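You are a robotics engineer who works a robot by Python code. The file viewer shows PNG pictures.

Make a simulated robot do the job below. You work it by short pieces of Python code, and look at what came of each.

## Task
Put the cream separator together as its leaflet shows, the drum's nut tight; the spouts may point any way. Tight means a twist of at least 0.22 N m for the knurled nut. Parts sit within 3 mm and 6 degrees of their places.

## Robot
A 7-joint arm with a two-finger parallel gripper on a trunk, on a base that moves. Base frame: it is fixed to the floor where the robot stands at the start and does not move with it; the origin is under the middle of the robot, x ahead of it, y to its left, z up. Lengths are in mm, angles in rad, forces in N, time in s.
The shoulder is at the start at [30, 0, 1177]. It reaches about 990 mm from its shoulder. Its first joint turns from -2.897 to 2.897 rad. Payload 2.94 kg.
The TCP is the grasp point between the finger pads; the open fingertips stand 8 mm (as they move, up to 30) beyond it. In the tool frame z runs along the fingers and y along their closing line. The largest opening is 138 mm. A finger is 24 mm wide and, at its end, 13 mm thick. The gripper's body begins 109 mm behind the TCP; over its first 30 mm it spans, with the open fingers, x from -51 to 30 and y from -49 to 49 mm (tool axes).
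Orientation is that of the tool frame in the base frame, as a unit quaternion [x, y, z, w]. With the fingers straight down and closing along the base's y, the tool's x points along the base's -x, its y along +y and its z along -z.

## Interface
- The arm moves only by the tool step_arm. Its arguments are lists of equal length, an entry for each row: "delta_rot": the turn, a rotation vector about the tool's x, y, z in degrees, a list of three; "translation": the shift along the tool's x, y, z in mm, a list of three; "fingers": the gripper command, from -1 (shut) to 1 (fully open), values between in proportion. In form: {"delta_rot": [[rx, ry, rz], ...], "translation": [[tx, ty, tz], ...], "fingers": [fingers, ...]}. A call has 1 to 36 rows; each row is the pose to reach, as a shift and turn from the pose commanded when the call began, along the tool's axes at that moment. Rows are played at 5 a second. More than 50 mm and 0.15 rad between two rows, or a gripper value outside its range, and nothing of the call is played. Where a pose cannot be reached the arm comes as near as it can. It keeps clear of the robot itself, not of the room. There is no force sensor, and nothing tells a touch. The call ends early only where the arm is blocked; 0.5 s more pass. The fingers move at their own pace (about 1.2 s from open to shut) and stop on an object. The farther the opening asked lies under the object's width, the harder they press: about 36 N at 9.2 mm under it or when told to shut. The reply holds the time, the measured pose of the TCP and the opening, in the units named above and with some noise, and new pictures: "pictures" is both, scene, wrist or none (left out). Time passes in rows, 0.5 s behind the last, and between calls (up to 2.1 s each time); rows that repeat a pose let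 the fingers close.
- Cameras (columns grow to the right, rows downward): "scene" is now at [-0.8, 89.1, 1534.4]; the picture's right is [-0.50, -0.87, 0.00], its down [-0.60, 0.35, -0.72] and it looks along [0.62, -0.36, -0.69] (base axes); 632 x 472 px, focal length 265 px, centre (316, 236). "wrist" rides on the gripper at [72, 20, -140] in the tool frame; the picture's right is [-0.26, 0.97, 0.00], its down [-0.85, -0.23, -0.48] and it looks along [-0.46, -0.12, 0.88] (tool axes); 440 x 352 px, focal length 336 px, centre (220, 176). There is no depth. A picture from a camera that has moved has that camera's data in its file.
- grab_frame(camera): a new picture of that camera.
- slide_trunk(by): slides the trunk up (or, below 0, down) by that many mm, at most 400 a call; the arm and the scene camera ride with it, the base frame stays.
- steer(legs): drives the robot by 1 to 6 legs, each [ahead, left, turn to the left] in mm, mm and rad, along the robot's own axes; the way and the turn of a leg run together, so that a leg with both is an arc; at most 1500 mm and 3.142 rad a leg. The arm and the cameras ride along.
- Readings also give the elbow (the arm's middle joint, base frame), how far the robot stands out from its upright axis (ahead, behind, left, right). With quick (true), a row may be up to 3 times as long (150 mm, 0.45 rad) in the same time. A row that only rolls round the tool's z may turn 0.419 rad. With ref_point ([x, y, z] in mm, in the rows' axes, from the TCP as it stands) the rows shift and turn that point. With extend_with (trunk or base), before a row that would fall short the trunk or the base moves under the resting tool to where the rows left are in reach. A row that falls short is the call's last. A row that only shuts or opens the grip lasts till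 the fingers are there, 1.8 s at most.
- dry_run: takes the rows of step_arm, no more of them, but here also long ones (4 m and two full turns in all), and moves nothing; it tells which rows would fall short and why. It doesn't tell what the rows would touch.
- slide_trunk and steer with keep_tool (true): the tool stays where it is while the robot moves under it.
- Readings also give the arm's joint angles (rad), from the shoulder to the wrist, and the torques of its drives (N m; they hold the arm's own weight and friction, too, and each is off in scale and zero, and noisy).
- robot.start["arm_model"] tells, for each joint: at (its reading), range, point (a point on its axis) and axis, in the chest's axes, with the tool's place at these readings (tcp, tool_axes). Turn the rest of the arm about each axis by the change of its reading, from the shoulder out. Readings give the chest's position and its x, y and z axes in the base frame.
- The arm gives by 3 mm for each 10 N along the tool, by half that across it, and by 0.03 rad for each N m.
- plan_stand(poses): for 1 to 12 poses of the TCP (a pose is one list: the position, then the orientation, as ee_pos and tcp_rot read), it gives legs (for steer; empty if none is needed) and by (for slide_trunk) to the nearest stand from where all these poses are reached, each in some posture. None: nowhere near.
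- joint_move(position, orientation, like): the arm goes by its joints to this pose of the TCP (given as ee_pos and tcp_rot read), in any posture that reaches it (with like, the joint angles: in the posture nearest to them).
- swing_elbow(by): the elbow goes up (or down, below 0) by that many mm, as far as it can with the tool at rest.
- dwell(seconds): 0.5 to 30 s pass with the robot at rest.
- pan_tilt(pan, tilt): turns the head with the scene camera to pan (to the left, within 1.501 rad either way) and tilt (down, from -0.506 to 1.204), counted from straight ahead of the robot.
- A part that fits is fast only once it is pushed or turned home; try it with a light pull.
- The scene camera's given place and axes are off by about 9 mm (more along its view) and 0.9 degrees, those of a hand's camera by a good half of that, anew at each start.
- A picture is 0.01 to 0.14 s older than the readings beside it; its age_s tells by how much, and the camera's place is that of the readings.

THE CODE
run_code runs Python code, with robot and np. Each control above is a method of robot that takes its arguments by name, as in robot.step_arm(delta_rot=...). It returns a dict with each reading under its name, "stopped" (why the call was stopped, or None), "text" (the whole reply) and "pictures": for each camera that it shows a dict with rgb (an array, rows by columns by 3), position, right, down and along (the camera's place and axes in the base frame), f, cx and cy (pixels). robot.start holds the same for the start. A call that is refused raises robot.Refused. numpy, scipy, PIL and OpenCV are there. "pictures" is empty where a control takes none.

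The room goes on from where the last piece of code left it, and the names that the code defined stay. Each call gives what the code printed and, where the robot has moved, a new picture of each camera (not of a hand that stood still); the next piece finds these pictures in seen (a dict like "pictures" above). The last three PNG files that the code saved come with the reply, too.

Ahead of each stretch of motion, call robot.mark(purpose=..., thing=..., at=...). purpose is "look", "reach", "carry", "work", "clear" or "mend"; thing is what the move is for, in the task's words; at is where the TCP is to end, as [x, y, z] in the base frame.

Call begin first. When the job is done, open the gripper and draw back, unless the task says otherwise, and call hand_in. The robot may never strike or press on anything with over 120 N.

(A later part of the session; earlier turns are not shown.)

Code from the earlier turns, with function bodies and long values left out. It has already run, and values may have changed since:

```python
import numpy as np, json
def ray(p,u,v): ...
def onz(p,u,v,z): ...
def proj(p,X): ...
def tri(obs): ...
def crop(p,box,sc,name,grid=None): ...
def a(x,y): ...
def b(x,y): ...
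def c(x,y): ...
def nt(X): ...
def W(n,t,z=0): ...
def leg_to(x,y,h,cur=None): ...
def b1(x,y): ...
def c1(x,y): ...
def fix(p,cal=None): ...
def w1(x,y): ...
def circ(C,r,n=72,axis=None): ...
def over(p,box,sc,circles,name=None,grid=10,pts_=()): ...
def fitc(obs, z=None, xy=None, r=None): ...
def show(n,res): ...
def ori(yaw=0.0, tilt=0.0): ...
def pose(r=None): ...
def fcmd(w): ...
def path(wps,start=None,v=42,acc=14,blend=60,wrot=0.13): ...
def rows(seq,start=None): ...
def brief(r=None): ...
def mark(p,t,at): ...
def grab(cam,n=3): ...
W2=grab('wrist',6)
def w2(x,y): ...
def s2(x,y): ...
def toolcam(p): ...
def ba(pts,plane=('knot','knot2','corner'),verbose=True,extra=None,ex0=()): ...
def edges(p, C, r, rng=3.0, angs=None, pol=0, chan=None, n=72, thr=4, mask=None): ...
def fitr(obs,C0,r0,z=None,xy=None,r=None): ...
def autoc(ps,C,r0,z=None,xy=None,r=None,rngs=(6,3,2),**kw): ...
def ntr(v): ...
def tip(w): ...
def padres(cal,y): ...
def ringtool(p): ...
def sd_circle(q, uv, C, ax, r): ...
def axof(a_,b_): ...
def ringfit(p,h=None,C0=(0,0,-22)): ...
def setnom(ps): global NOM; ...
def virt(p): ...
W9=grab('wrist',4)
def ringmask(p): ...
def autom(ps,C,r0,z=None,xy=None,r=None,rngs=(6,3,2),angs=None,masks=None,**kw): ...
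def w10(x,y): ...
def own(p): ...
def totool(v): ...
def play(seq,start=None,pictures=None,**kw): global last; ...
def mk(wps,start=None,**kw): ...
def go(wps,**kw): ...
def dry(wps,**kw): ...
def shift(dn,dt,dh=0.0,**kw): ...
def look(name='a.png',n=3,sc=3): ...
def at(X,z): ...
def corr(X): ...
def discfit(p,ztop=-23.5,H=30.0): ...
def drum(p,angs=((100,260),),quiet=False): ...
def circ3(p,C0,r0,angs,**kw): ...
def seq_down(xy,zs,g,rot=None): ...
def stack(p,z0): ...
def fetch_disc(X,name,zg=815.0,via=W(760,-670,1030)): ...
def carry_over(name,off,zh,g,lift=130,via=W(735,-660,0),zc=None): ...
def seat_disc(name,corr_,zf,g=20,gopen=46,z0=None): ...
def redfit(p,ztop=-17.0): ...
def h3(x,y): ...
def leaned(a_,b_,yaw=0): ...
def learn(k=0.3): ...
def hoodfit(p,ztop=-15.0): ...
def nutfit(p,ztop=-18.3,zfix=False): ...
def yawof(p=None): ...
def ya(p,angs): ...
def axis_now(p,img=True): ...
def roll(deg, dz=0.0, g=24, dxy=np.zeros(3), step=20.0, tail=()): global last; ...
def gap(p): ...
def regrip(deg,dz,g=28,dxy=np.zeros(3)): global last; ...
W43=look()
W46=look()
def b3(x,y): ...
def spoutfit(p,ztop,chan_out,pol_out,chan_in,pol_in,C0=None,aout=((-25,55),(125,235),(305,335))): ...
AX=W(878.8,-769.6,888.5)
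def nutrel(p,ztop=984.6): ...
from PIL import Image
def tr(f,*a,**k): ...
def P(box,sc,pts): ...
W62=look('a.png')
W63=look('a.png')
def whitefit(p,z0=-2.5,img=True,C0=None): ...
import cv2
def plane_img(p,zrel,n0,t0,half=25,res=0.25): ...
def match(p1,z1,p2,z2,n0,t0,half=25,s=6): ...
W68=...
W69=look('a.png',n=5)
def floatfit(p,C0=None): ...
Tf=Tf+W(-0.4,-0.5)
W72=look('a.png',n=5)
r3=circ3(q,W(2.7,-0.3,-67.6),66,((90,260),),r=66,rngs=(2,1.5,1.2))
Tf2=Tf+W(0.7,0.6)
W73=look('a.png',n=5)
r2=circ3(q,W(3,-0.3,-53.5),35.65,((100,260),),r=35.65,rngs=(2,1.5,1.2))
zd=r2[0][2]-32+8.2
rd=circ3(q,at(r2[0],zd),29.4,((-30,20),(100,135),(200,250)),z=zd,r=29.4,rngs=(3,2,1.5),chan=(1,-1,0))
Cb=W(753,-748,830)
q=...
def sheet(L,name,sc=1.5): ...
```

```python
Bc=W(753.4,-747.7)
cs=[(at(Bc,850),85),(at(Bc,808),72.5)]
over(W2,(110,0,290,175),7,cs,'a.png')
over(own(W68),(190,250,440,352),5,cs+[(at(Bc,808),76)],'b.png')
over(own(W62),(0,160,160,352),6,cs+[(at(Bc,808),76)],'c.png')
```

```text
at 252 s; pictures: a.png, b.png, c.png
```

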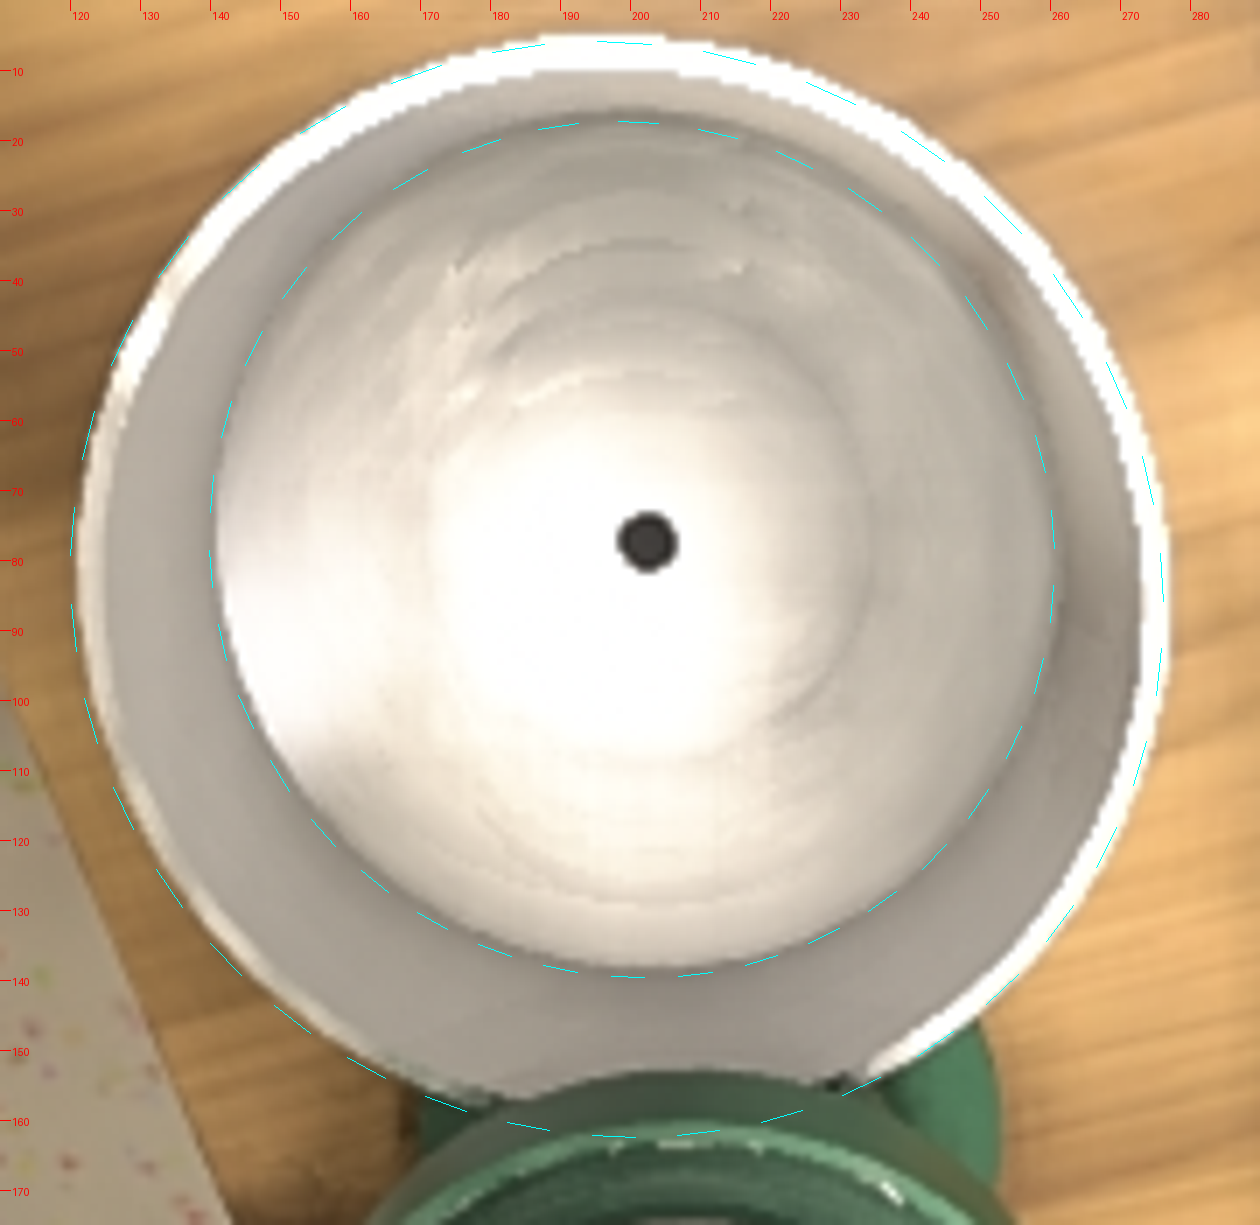

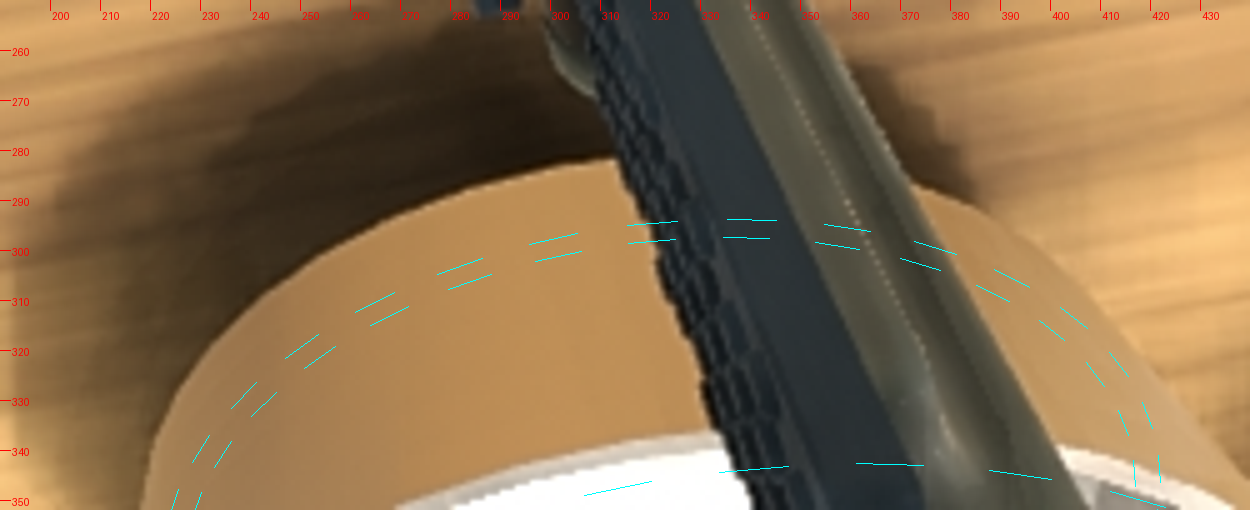

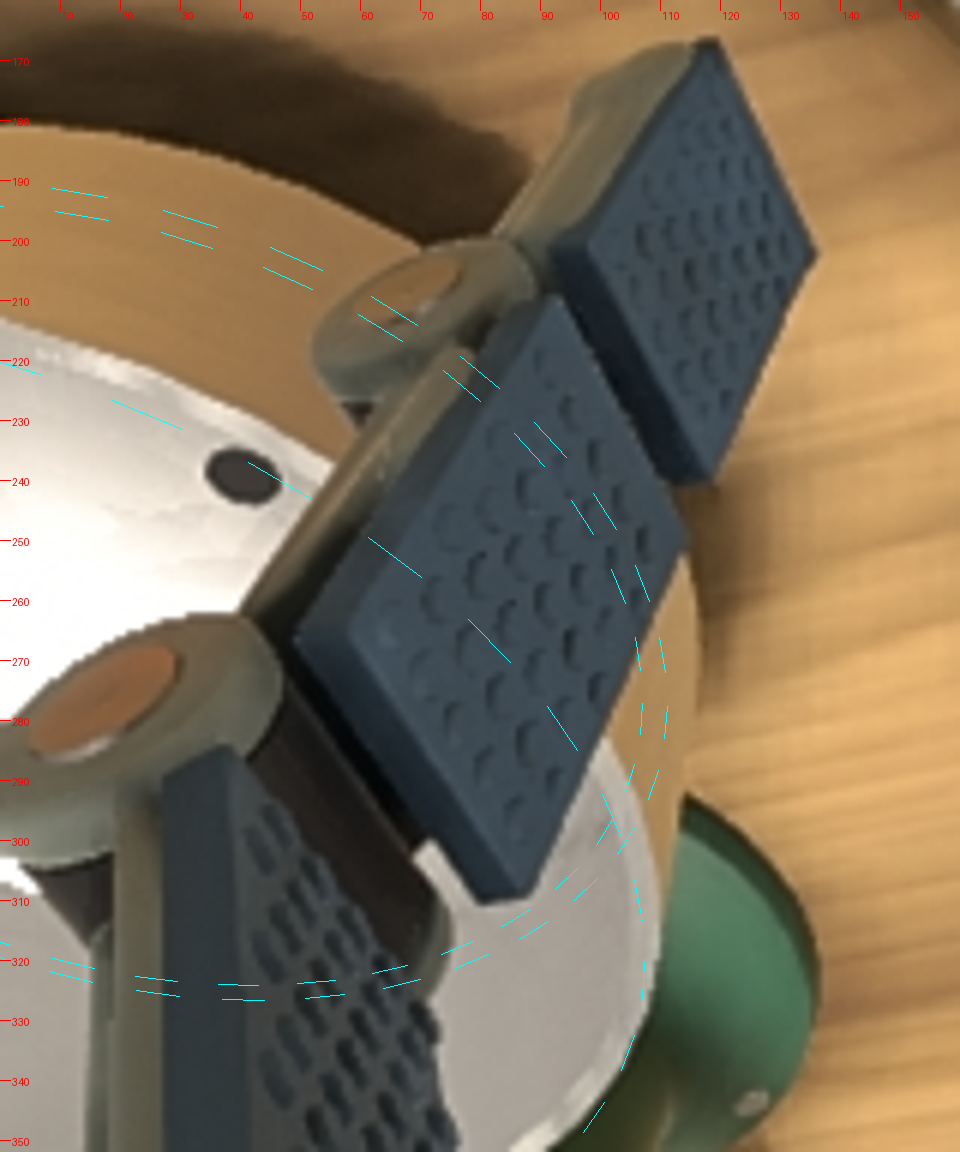

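```python
q68=own(W68); q62=own(W62); q69=own(W69); q63=own(W63)
oj68=P((190,250),5,[(150,440),(200,350),(300,260),(400,205),(500,175),(610,158),(920,185),(990,213)])
oj62=P((0,160),6,[(0,124),(130,135),(280,175),(420,245)])
ro68=P((190,250),5,[(400,505),(550,458),(710,432),(1065,447),(1150,470),(1240,508)])
ro62=P((0,160),6,[(0,318),(100,350),(220,405),(330,465),(610,745),(650,850),(660,950),(640,1030),(580,1125)])
ro2=P((110,0),7,[(76,560),(120,350),(250,170),(430,65),(620,35),(800,65),(980,175),(1110,340),(1170,580),(1130,800),(1000,995),(380,1060),(230,940),(120,770)])
ri2=P((110,0),7,[(104,560),(150,350),(275,195),(440,100),(620,70),(790,100),(955,200),(1080,355),(1142,580),(1105,790),(980,980),(245,925),(142,765)])
ij2=P((110,0),7,[(216,540),(250,370),(360,215),(500,130),(630,110),(800,145),(950,255),(1030,390),(1058,560),(1020,730),(920,865),(790,945),(650,967),(480,930),(340,830),(250,700)])
show('rim out',fitc([(q68,ro68),(q62,ro62),(W2,ro2)]))
show('rim out 68+62',fitc([(q68,ro68),(q62,ro62)]))
R1=fitc([(q68,ro68),(q62,ro62),(W2,ro2)])
show('rim in',fitc([(W2,ri2)],z=R1[0][2])); show('rim out W2',fitc([(W2,ro2)],z=R1[0][2]))
show('out junction',fitc([(q68,oj68),(q62,oj62)]))
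show('out junction xy',fitc([(q68,oj68),(q62,oj62)],xy=R1[0][:2]))
for z in [795,800,805,810]: show('in junction',fitc([(W2,ij2)],z=z))
print(tri([(W2,202,77),(q62,40,238.7),(W9,249,122.3),(W46,102.5,63.5)]))
over(W46,(0,0,190,180),7,[(R1[0],R1[1])],'a.png')
over(W9,(160,50,350,220),7,[(R1[0],R1[1])],'b.png')
over(W43,(120,140,290,290),7,[(R1[0],R1[1])],'c.png')
```

```text
rim out [ 752.5 -747.4  845.6] D 171.0 rms 0.57
rim out 68+62 [ 753.2 -748.1  844.9] D 171.2 rms 0.53
rim in [ 752.9 -747.3  845.6] D 162.8 rms 0.35
rim out W2 [ 752.6 -746.9  845.6] D 171.3 rms 0.34
out junction [ 754.1 -749.   796.7] D 158.0 rms 0.51
out junction xy [ 752.5 -747.4  798.3] D 157.7 rms 1.19
in junction [ 753.8 -747.9  795. ] D 148.8 rms 0.27
in junction [ 752.8 -747.3  800. ] D 147.0 rms 0.27
in junction [ 751.8 -746.7  805. ] D 145.3 rms 0.27
in junction [ 750.7 -746.1  810. ] D 143.5 rms 0.27
(array([ 445.62940324, -962.47935596,  771.47202408]), [array([-0.7,  0.1]), array([-0.7,  0.2]), array([-0.8,  0.2]), array([-0.2, -2.4])])
at 252 s; pictures: a.png, b.png, c.png
```

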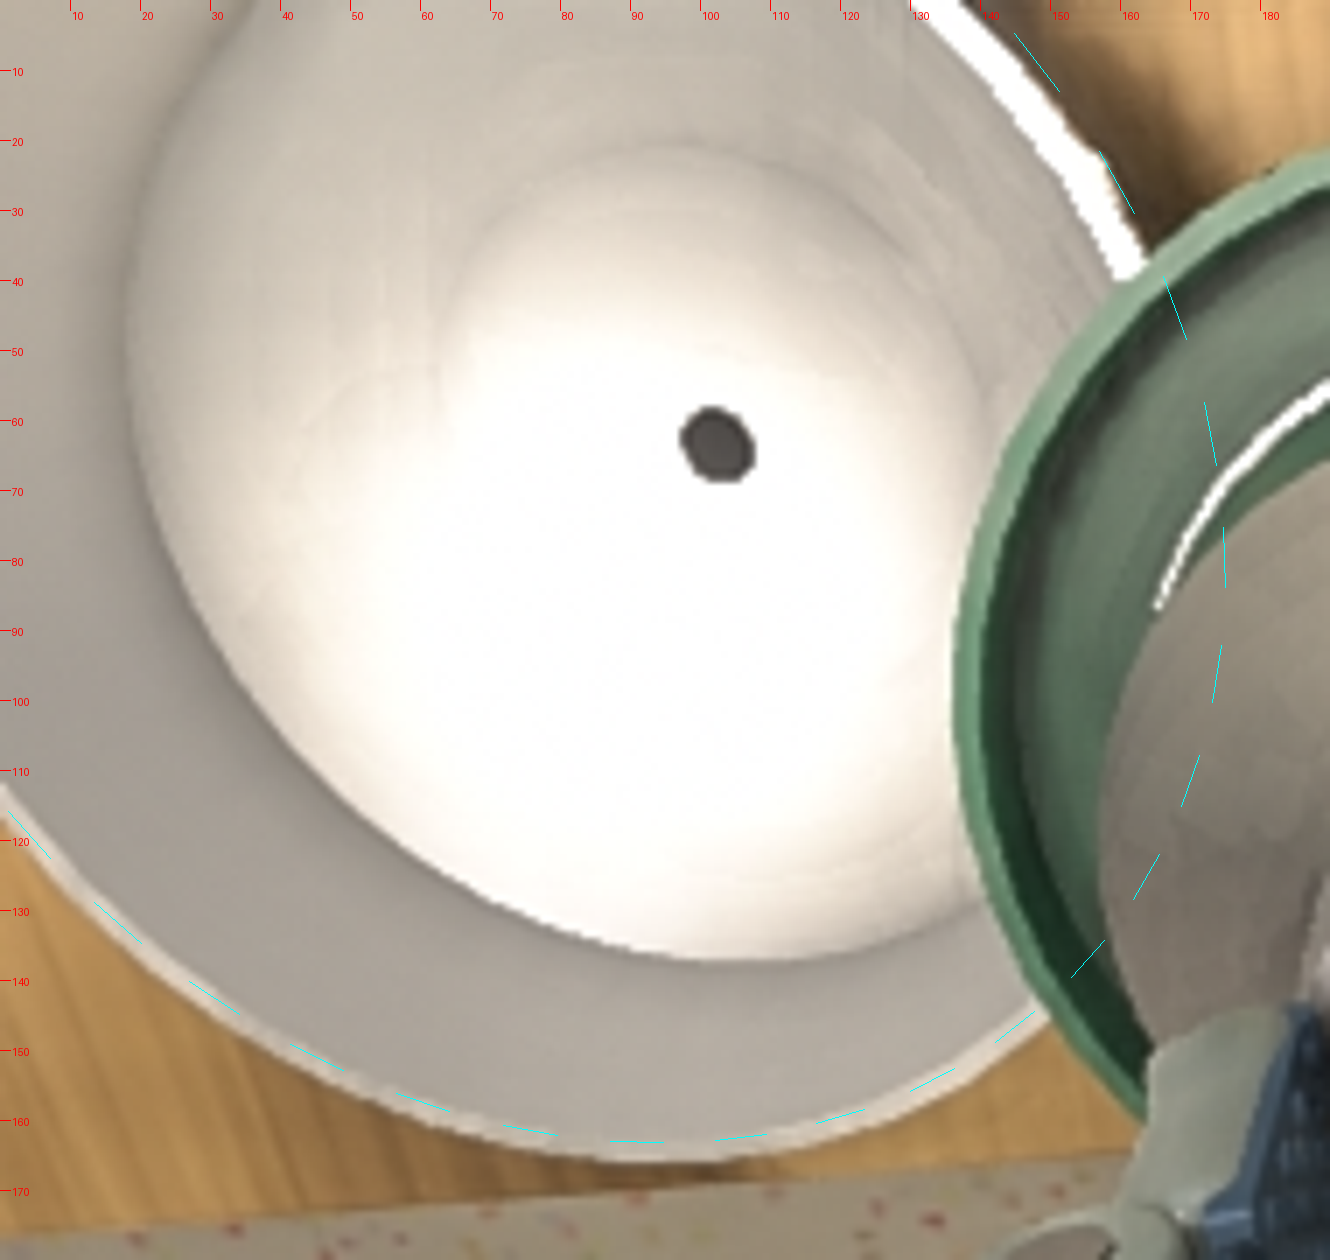

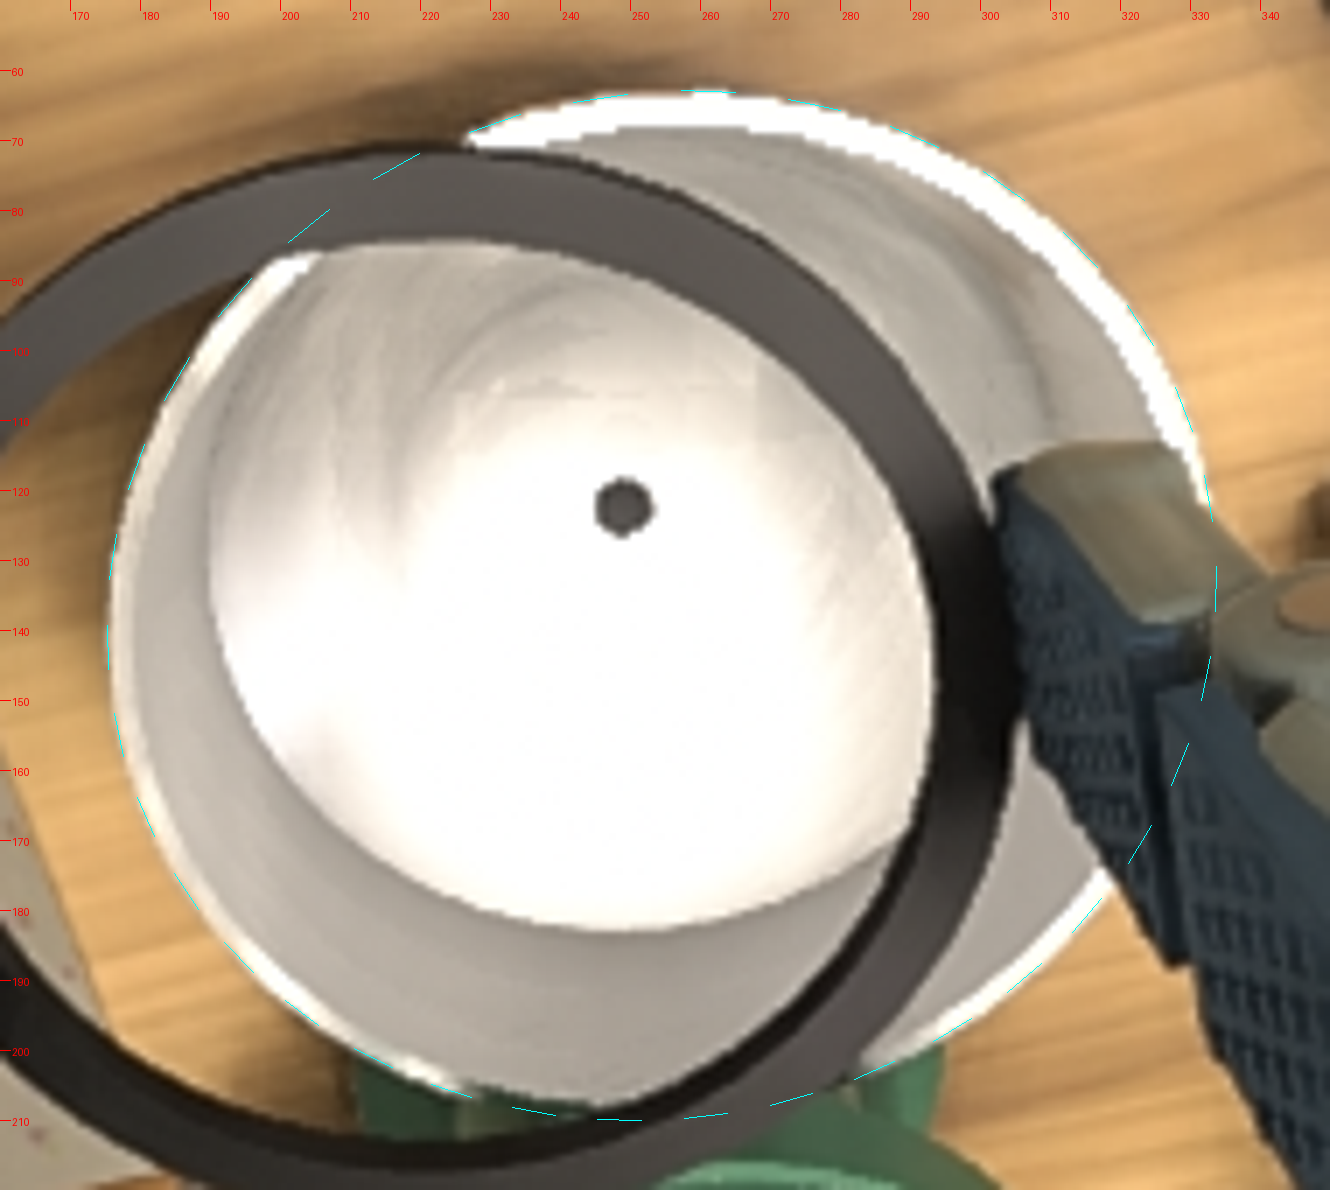

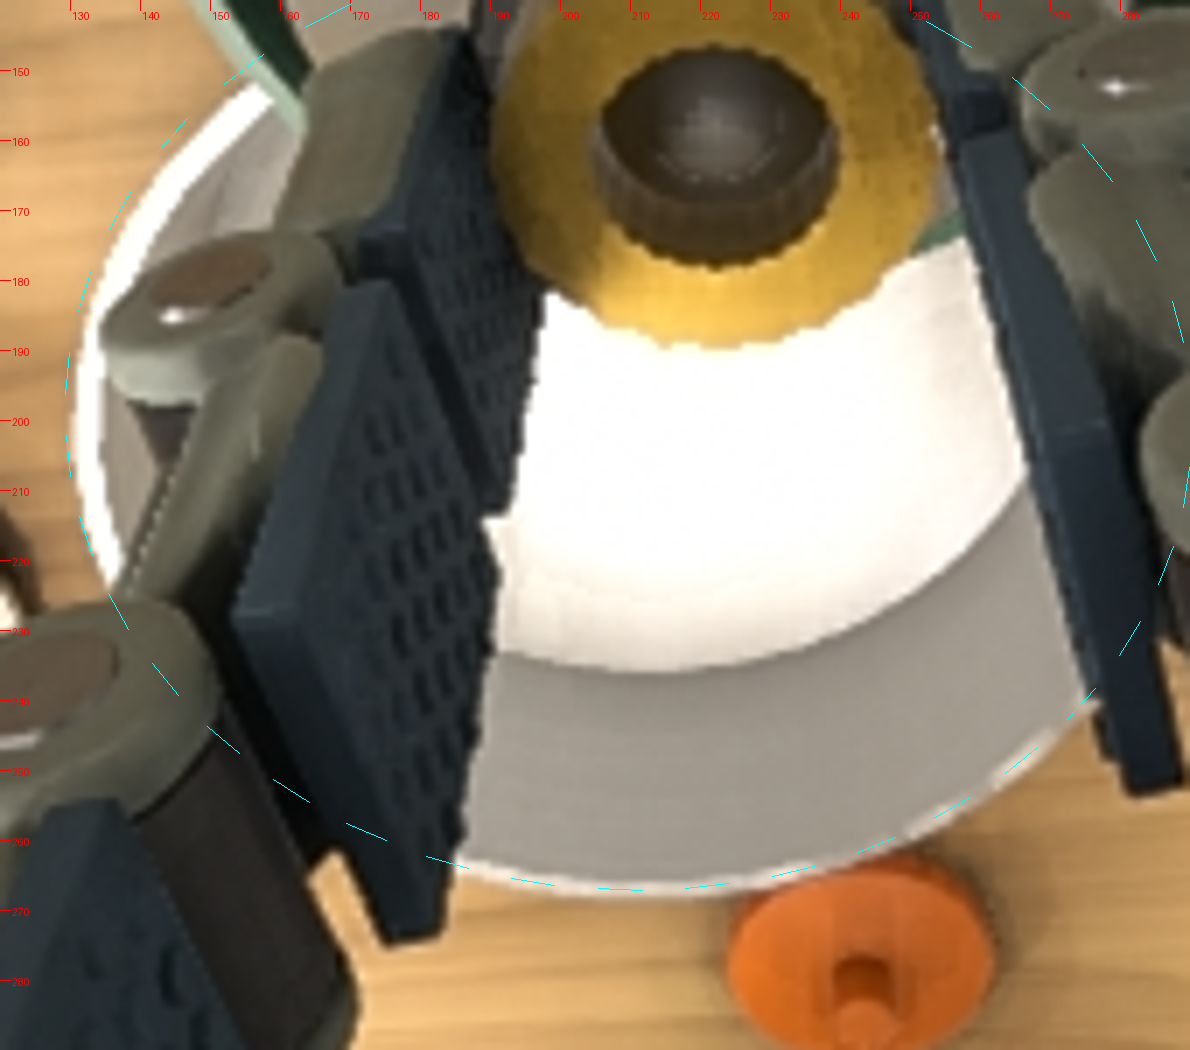

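```python
from scipy.spatial.transform import Rotation as Rot
nh=W(1,0,0)-W(0,0,0); th=W(0,1,0)-W(0,0,0)
print(nh,th,W(0,0,0))
def tl(a,bn=0): return Rot.from_rotvec(np.radians(bn)*th)*Rot.from_rotvec(-np.radians(a)*nh)*ori(0)
RB=tl(8.3); zb=RB.apply([0,0,1]); print('tool z',np.round([zb@nh,zb@th,zb[2]],3))
Gb=W(751.8,-663.7,843.5)
Hb=Gb-48*zb
wps=[(W(800,-730,1072),tl(2.5),30),(W(753,-655,970),RB,32),(Gb-80*zb,RB,32),(Hb,RB,32)]
s=mk(wps)
print([tuple(np.round(nt(x[0])).astype(int).tolist()) for x in s])
d=robot.dry_run(**rows(s)); print(d['text'][:200])
if 'every row' in d['text']:
    mark('reach','metal bowl',Hb)
    go(wps)
    W74=look('a.png',n=5)
```

```text
[ 0.93764649 -0.34759037  0.        ] [0.34759037 0.93764649 0.        ] [0. 0. 0.]
tool z [ 0.    -0.144 -0.99 ]
[(865, -762, 1077), (840, -750, 1075), (806, -729, 1065), (784, -705, 1038), (770, -682, 1006), (756, -660, 974), (752, -653, 933), (752, -655, 905), (752, -657, 891)]
every row is in reach
t 254.6 tcp [ 753.2 -656.6  890.1] yaw -0.10 lean n 0.06 t -8.11 grip 31.6 stopped None
   q [-0.086, 0.895, -0.087, 1.625, -0.126, 0.63, 0.129] tau [0.86, -16.06, -1.89, -4.73, 0.08, 0.12, -0.09] chest [ 188.2 -628.3 1224.2] hd -0.358
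   meas-cmd [ 1.4  0.1 -0.9]
at 255 s; pictures: scene, wrist, a.png
```

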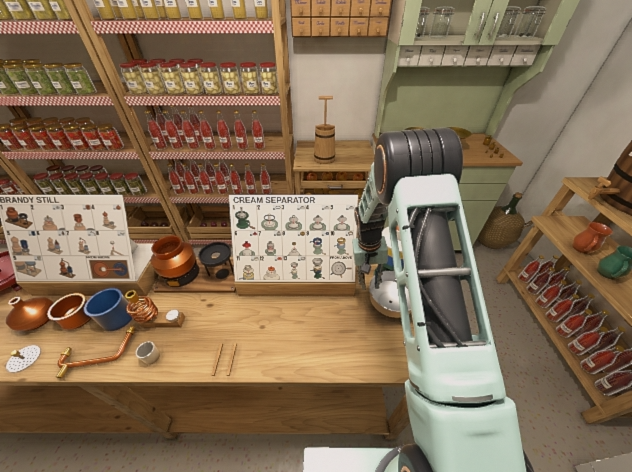

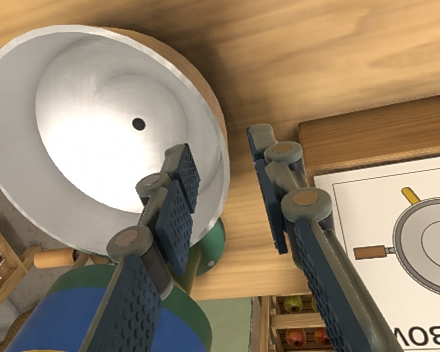

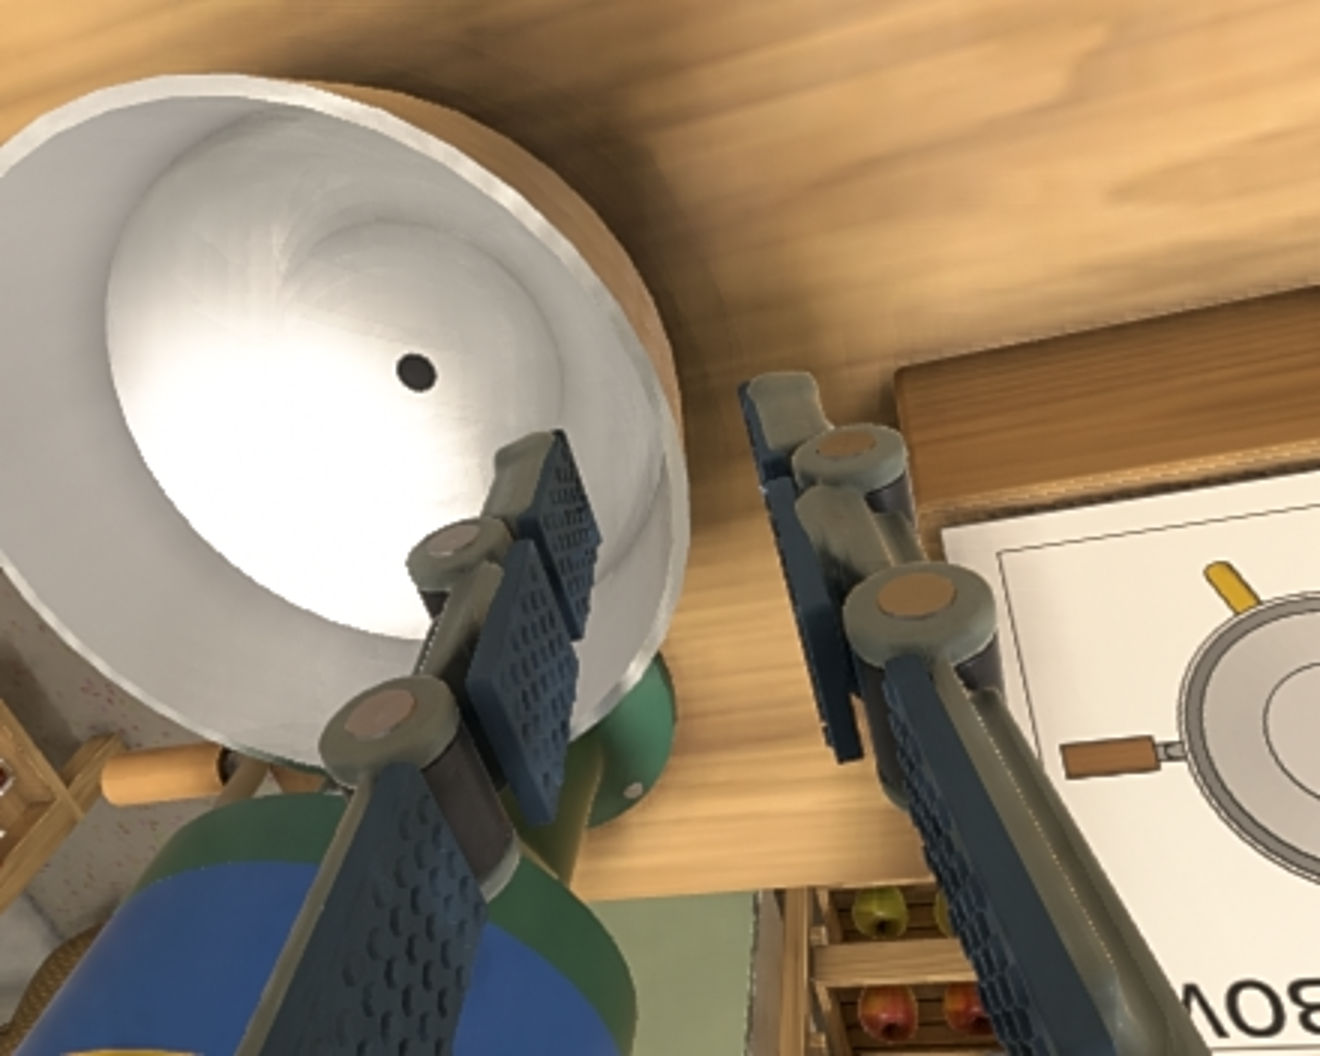

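```python
q74=own(W74)
ro=circ3(q74,W(752.6,-747.4,845.6),85.5,((40,125),(185,235),(290,345)),rngs=(3,2,1.5),z=845.6); show('rim out z',ro)
ro74=[b(*x) for x in [(0,148),(80,97),(200,74),(310,87),(420,133),(520,200),(600,285),(660,385),(685,470),(690,540),(675,620),(630,690),(580,735),(320,770),(230,747),(140,700),(60,635),(0,568)]]
show('rim manual',fitc([(q74,ro74)],r=85.5))
R1=fitc([(q68,ro68),(q62,ro62),(W2,ro2),(q74,ro74)]); show('rim all',R1)
ij74=[b(*x) for x in [(107,310),(125,230),(170,165),(240,118),(120,400),(170,490),(250,570),(340,622),(410,638),(610,570),(650,520)]]
show('in junction',fitc([(W2,ij2),(q74,ij74)])); show('in junction xy',fitc([(q74,ij74)],xy=ro[0][:2]))
oj74=[b(*x) for x in [(350,85),(430,100),(520,150),(600,230),(655,310),(678,390)]]
show('out junction',fitc([(q68,oj68),(q62,oj62),(q74,oj74)]))
print('hole',tri([(W2,202,77),(q62,40,238.7),(W9,249,122.3),(q74,*b(416,372))]))
gl=[b(*x) for x in [(145,880),(190,825),(260,798),(340,795),(560,880),(610,935),(635,1010)]]
show('green lower edge',fitc([(q74,gl)],xy=AX[:2],r=66))
gu=[b(*x) for x in [(140,890),(200,868),(310,862),(495,925),(560,975),(615,1045)]]
show('green/blue',fitc([(q74,gu)],xy=AX[:2],r=66))
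over(q74,(0,10,240,300),4,[(R1[0],R1[1]),(at(AX,880),66),(at(AX,860),38),(at(AX,845),38)],'a.png')
```

```text
rim out z [ 754.5 -746.8  845.6] D 170.9 rms 0.15
rim manual [ 754.7 -747.1  845.2] D 171.0 rms 0.68
rim all [ 754.2 -747.6  844.7] D 171.3 rms 1.03
in junction [ 754.6 -747.5  795.8] D 149.0 rms 0.68
in junction xy [ 754.5 -746.8  797. ] D 148.6 rms 0.6
out junction [ 755.2 -749.2  795.7] D 158.2 rms 0.67
hole (array([ 446.47423829, -961.85665226,  771.45994329]), [array([0.1, 0.3]), array([0.5, 0.5]), array([-0. ,  0.5]), array([-0.6, -1.9])])
green lower edge [ 878.8 -769.6  873.6] D 132 rms 0.86
green/blue [ 878.8 -769.6  893. ] D 132 rms 0.47
at 255 s; pictures: a.png
```

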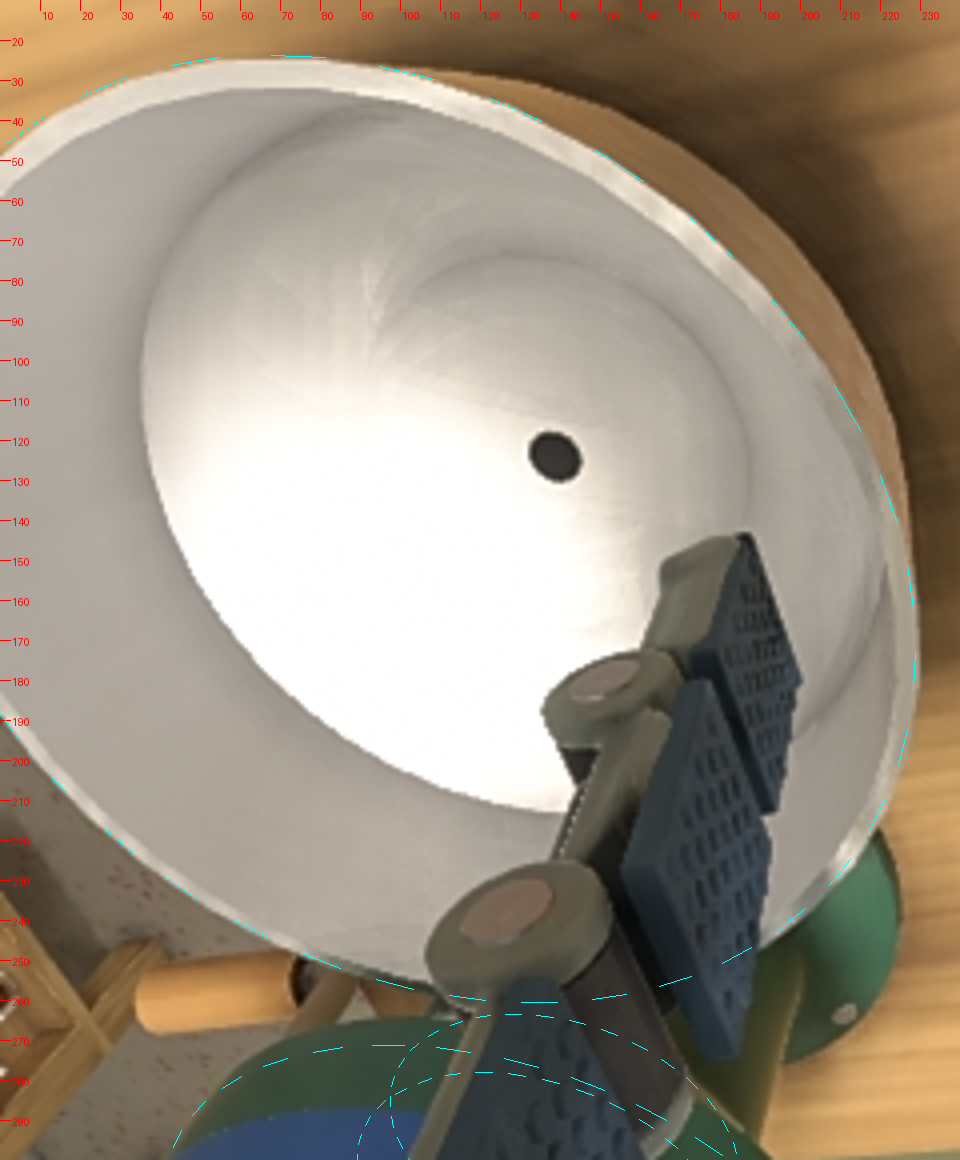

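```python
Gb=W(751.0,-663.7,843.5)
mark('reach','metal bowl',Gb)
play([(Gb-d_*zb,RB,g) for d_,g in [(38,30),(22,26),(8,22),(1,18),(0,10),(0,0),(0,0)]])
W75=look('a.png',n=5)
```

```text
t 256.5 tcp [ 750.2 -665.4  842.5] yaw 0.04 lean n -0.29 t -8.06 grip 1.6 stopped None
   q [-0.073, 0.997, -0.089, 1.595, -0.126, 0.564, 0.129] tau [0.41, -16.71, -1.71, -4.87, 0.08, 0.1, 0.02] chest [ 188.4 -628.4 1224.2] hd -0.358
   meas-cmd [-0.8 -1.7 -1. ]
at 257 s; pictures: scene, wrist, a.png
```

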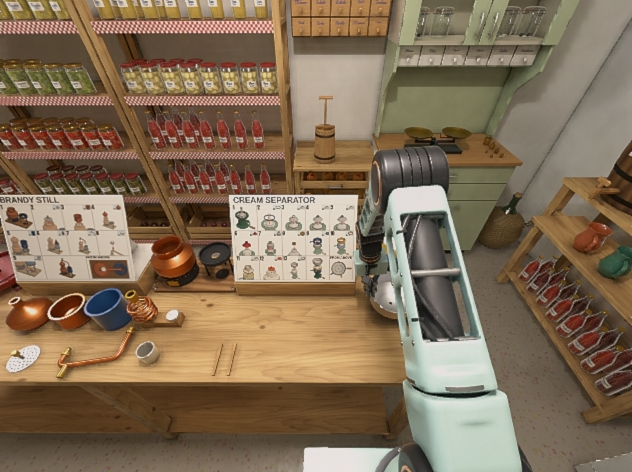

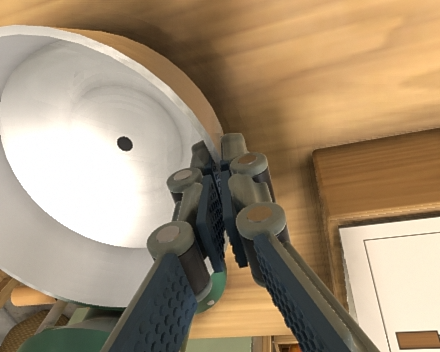

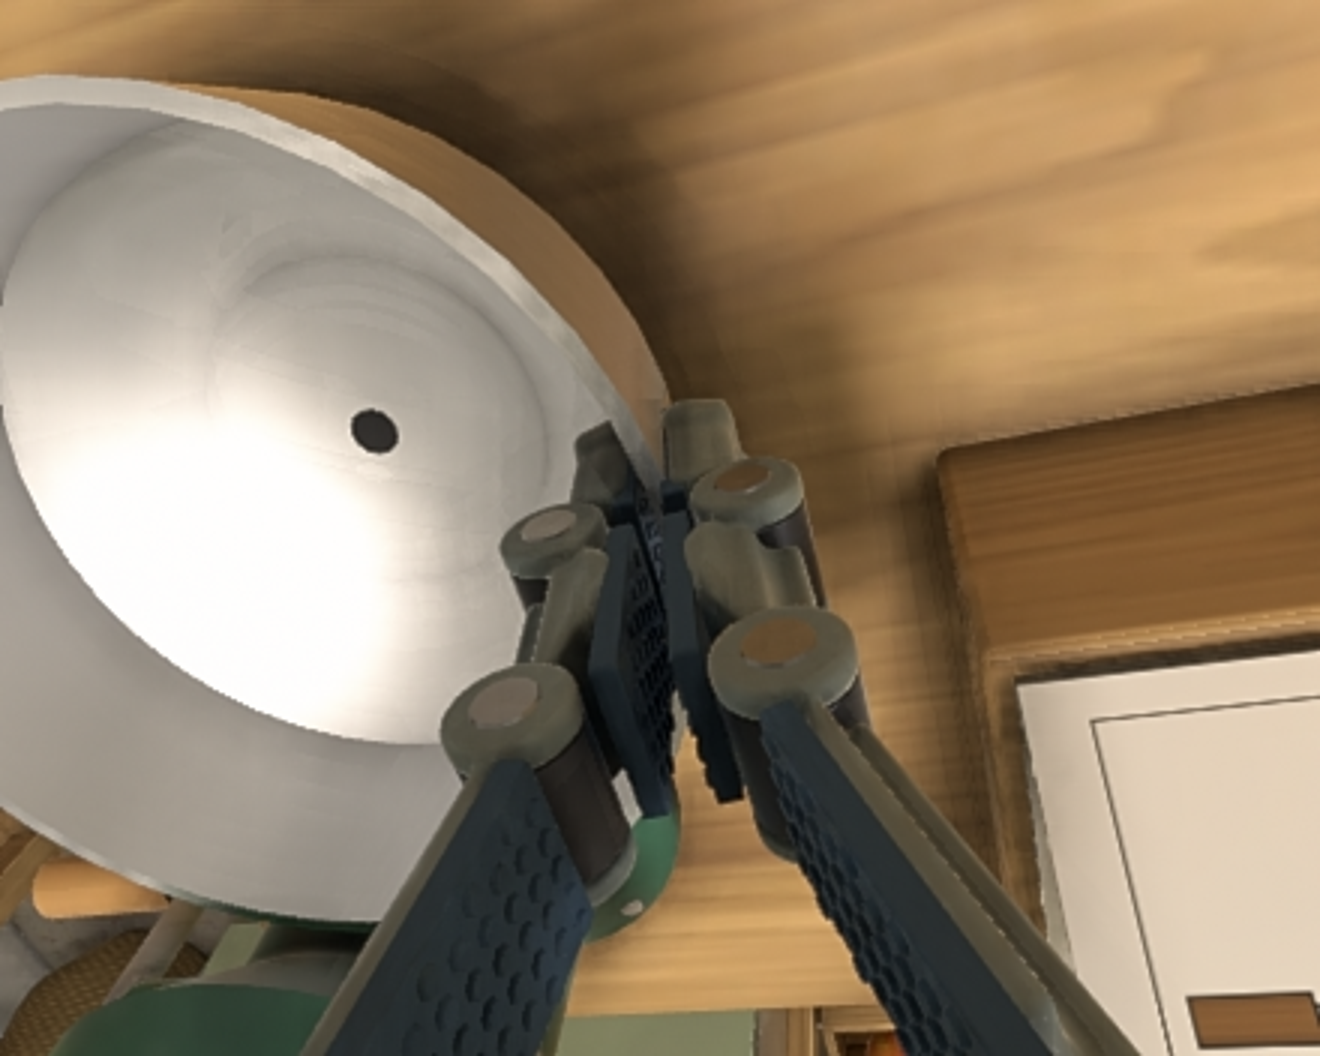

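```python
from scipy.optimize import least_squares
from scipy.ndimage import map_coordinates, gaussian_filter
def cam_of(q):
    q=fix(q); return np.array(q['position'],float),np.array(q['right'],float),np.array(q['down'],float),np.array(q['along'],float),q['f'],q['cx'],q['cy']
def prj(cm,X):
    o,r_,d_,a_,f_,cx,cy=cm; D=np.atleast_2d(X)-o; z=D@a_
    return np.c_[cx+f_*(D@r_)/z, cy+f_*(D@d_)/z]
print(prj(cam_of(q74),Gb),proj(fix(q74),Gb))
def bframe(x):
    C=W(x[0],x[1],x[2]); Rr=Rot.from_rotvec(np.radians(x[3])*th)*Rot.from_rotvec(-np.radians(x[4])*nh)  # x3: axis leans to +n, x4: to +t
    return C,Rr.apply(nh),Rr.apply(th),Rr.apply([0,0,1.])
def bcirc(x,h,r,angs):
    C,e1,e2,e3=bframe(x); a=np.radians(angs)[:,None]
    return C+h*e3+r*(np.cos(a)*e1+np.sin(a)*e2)
BM={'ro':(0,85.5),'ri':(0,81.4),'ij':(-48.8,74.4),'oj':(-49.6,79.1),'hole':(-74.1,5.3)}
def bedges(q,x,k,angs,rng=3.0,thr=5):
    cm=cam_of(q); h,r=BM[k]; img=gaussian_filter(np.asarray(q['rgb'],float),(0.5,0.5,0))
    U=prj(cm,bcirc(x,h,r,angs)); V=prj(cm,bcirc(x,h,r,angs+0.5)); T=V-U; T/=np.linalg.norm(T,axis=1)[:,None]; N=np.c_[T[:,1],-T[:,0]]
    s=np.arange(-rng-1,rng+1.01,0.25); out=[]
    for a_,u,t_,n_ in zip(angs,U,T,N):
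        if not(3<u[0]<436 and 3<u[1]<348): continue
        pr=0
        for w in (-1,0,1):
            pts=u+s[:,None]*n_+w*t_
            pr=pr+np.stack([map_coordinates(img[...,c],[pts[:,1],pts[:,0]],order=1,mode='nearest') for c in range(3)],1)/3
        g=np.linalg.norm(pr[4:]-pr[:-4],axis=1); sm=s[2:-2]; j=g.argmax()
        if g[j]<thr or j<2 or j>len(g)-3: continue
        wv=np.clip(g[max(0,j-4):j+5]-0.6*g[j],0,None); out.append((a_,u+(sm[max(0,j-4):j+5]@wv/wv.sum())*n_))
    return out
def bres(cm,x,k,E,hr=None):
    h,r=hr if hr is not None else BM[k]
    if not E: return np.zeros(0)
    a=np.array([e[0] for e in E]); uv=np.array([e[1] for e in E])
    U=prj(cm,bcirc(x,h,r,a)); V=prj(cm,bcirc(x,h,r,a+0.5)); T=V-U; T/=np.linalg.norm(T,axis=1)[:,None]
    return ((uv-U)*np.c_[T[:,1],-T[:,0]]).sum(1)
def ar(*rs,st=3): return np.concatenate([np.arange(a,b_+.1,st) for a,b_ in rs])
ARC={'ro':ar((110,215),(305,345)),'ri':ar((110,215)),'ij':ar((255,360),(0,10)),'oj':ar((112,180)),'hole':ar((0,350),st=15)}
def bowlfit(q,x0,arcs=ARC,rngs=(4,2.5,1.5),free=(0,1,2,3,4),img=None):
    cm=cam_of(q); x=np.array(x0,float); free=list(free)
    for g in rngs:
        E={k:bedges(q,x,k,arcs[k],g) for k in arcs}
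        def f_(y):
            z=x.copy(); z[free]=y; return np.concatenate([bres(cm,z,k,E[k]) for k in E])
        sol=least_squares(f_,x[free],loss='soft_l1',f_scale=0.3); x[free]=sol.x
    print('bowl',np.round(x,2),{k:(len(E[k]),round(float(np.mean(bres(cm,x,k,E[k]))),2),round(float(np.std(bres(cm,x,k,E[k]))),2)) for k in E if E[k]})
    if img:
        im=cv2.resize(np.asarray(q['rgb']).astype(np.uint8),None,fx=3,fy=3,interpolation=cv2.INTER_CUBIC).copy()
        for k in BM:
            for u in prj(cm,bcirc(x,*BM[k],np.arange(0,360,4.))):
                if np.all(np.abs(u)<3000): cv2.circle(im,(int(u[0]*3+1),int(u[1]*3+1)),1,(0,255,255),-1)
        for k in E:
            for a_,u in E[k]: cv2.circle(im,(int(u[0]*3+1),int(u[1]*3+1)),2,(255,0,0),-1)
        Image.fromarray(im).save(img)
    return x,E
x74,E74=bowlfit(q74,[754.5,-746.8,845.6,0,0],img='a.png')
q75=own(W75)
X=nt(onz(q75,*b(375,431),771.5)); print('hole75',X)
x75,E75=bowlfit(q75,[X[0],X[1],845.6,0,0],rngs=(6,4,2.5,1.5),img='b.png')
```

```text
[[220.34584663 135.97388424]] [220.34584663 135.97388424]
bowl [ 753.92 -749.34  842.37   -1.23    0.79] {'ro': (40, 0.13, 0.51), 'ri': (29, -0.56, 0.46), 'ij': (33, -0.06, 0.16), 'oj': (21, 0.62, 0.49), 'hole': (24, -0.33, 0.89)}
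hole75 [ 749.  -747.3  771.5]
bowl [ 748.02 -750.71  841.46   -1.69    0.97] {'ro': (30, 0.28, 0.5), 'ri': (21, -0.52, 0.51), 'ij': (36, -0.19, 0.37), 'oj': (21, 0.15, 0.49), 'hole': (17, 0.17, 0.88)}
at 257 s; pictures: a.png, b.png
```

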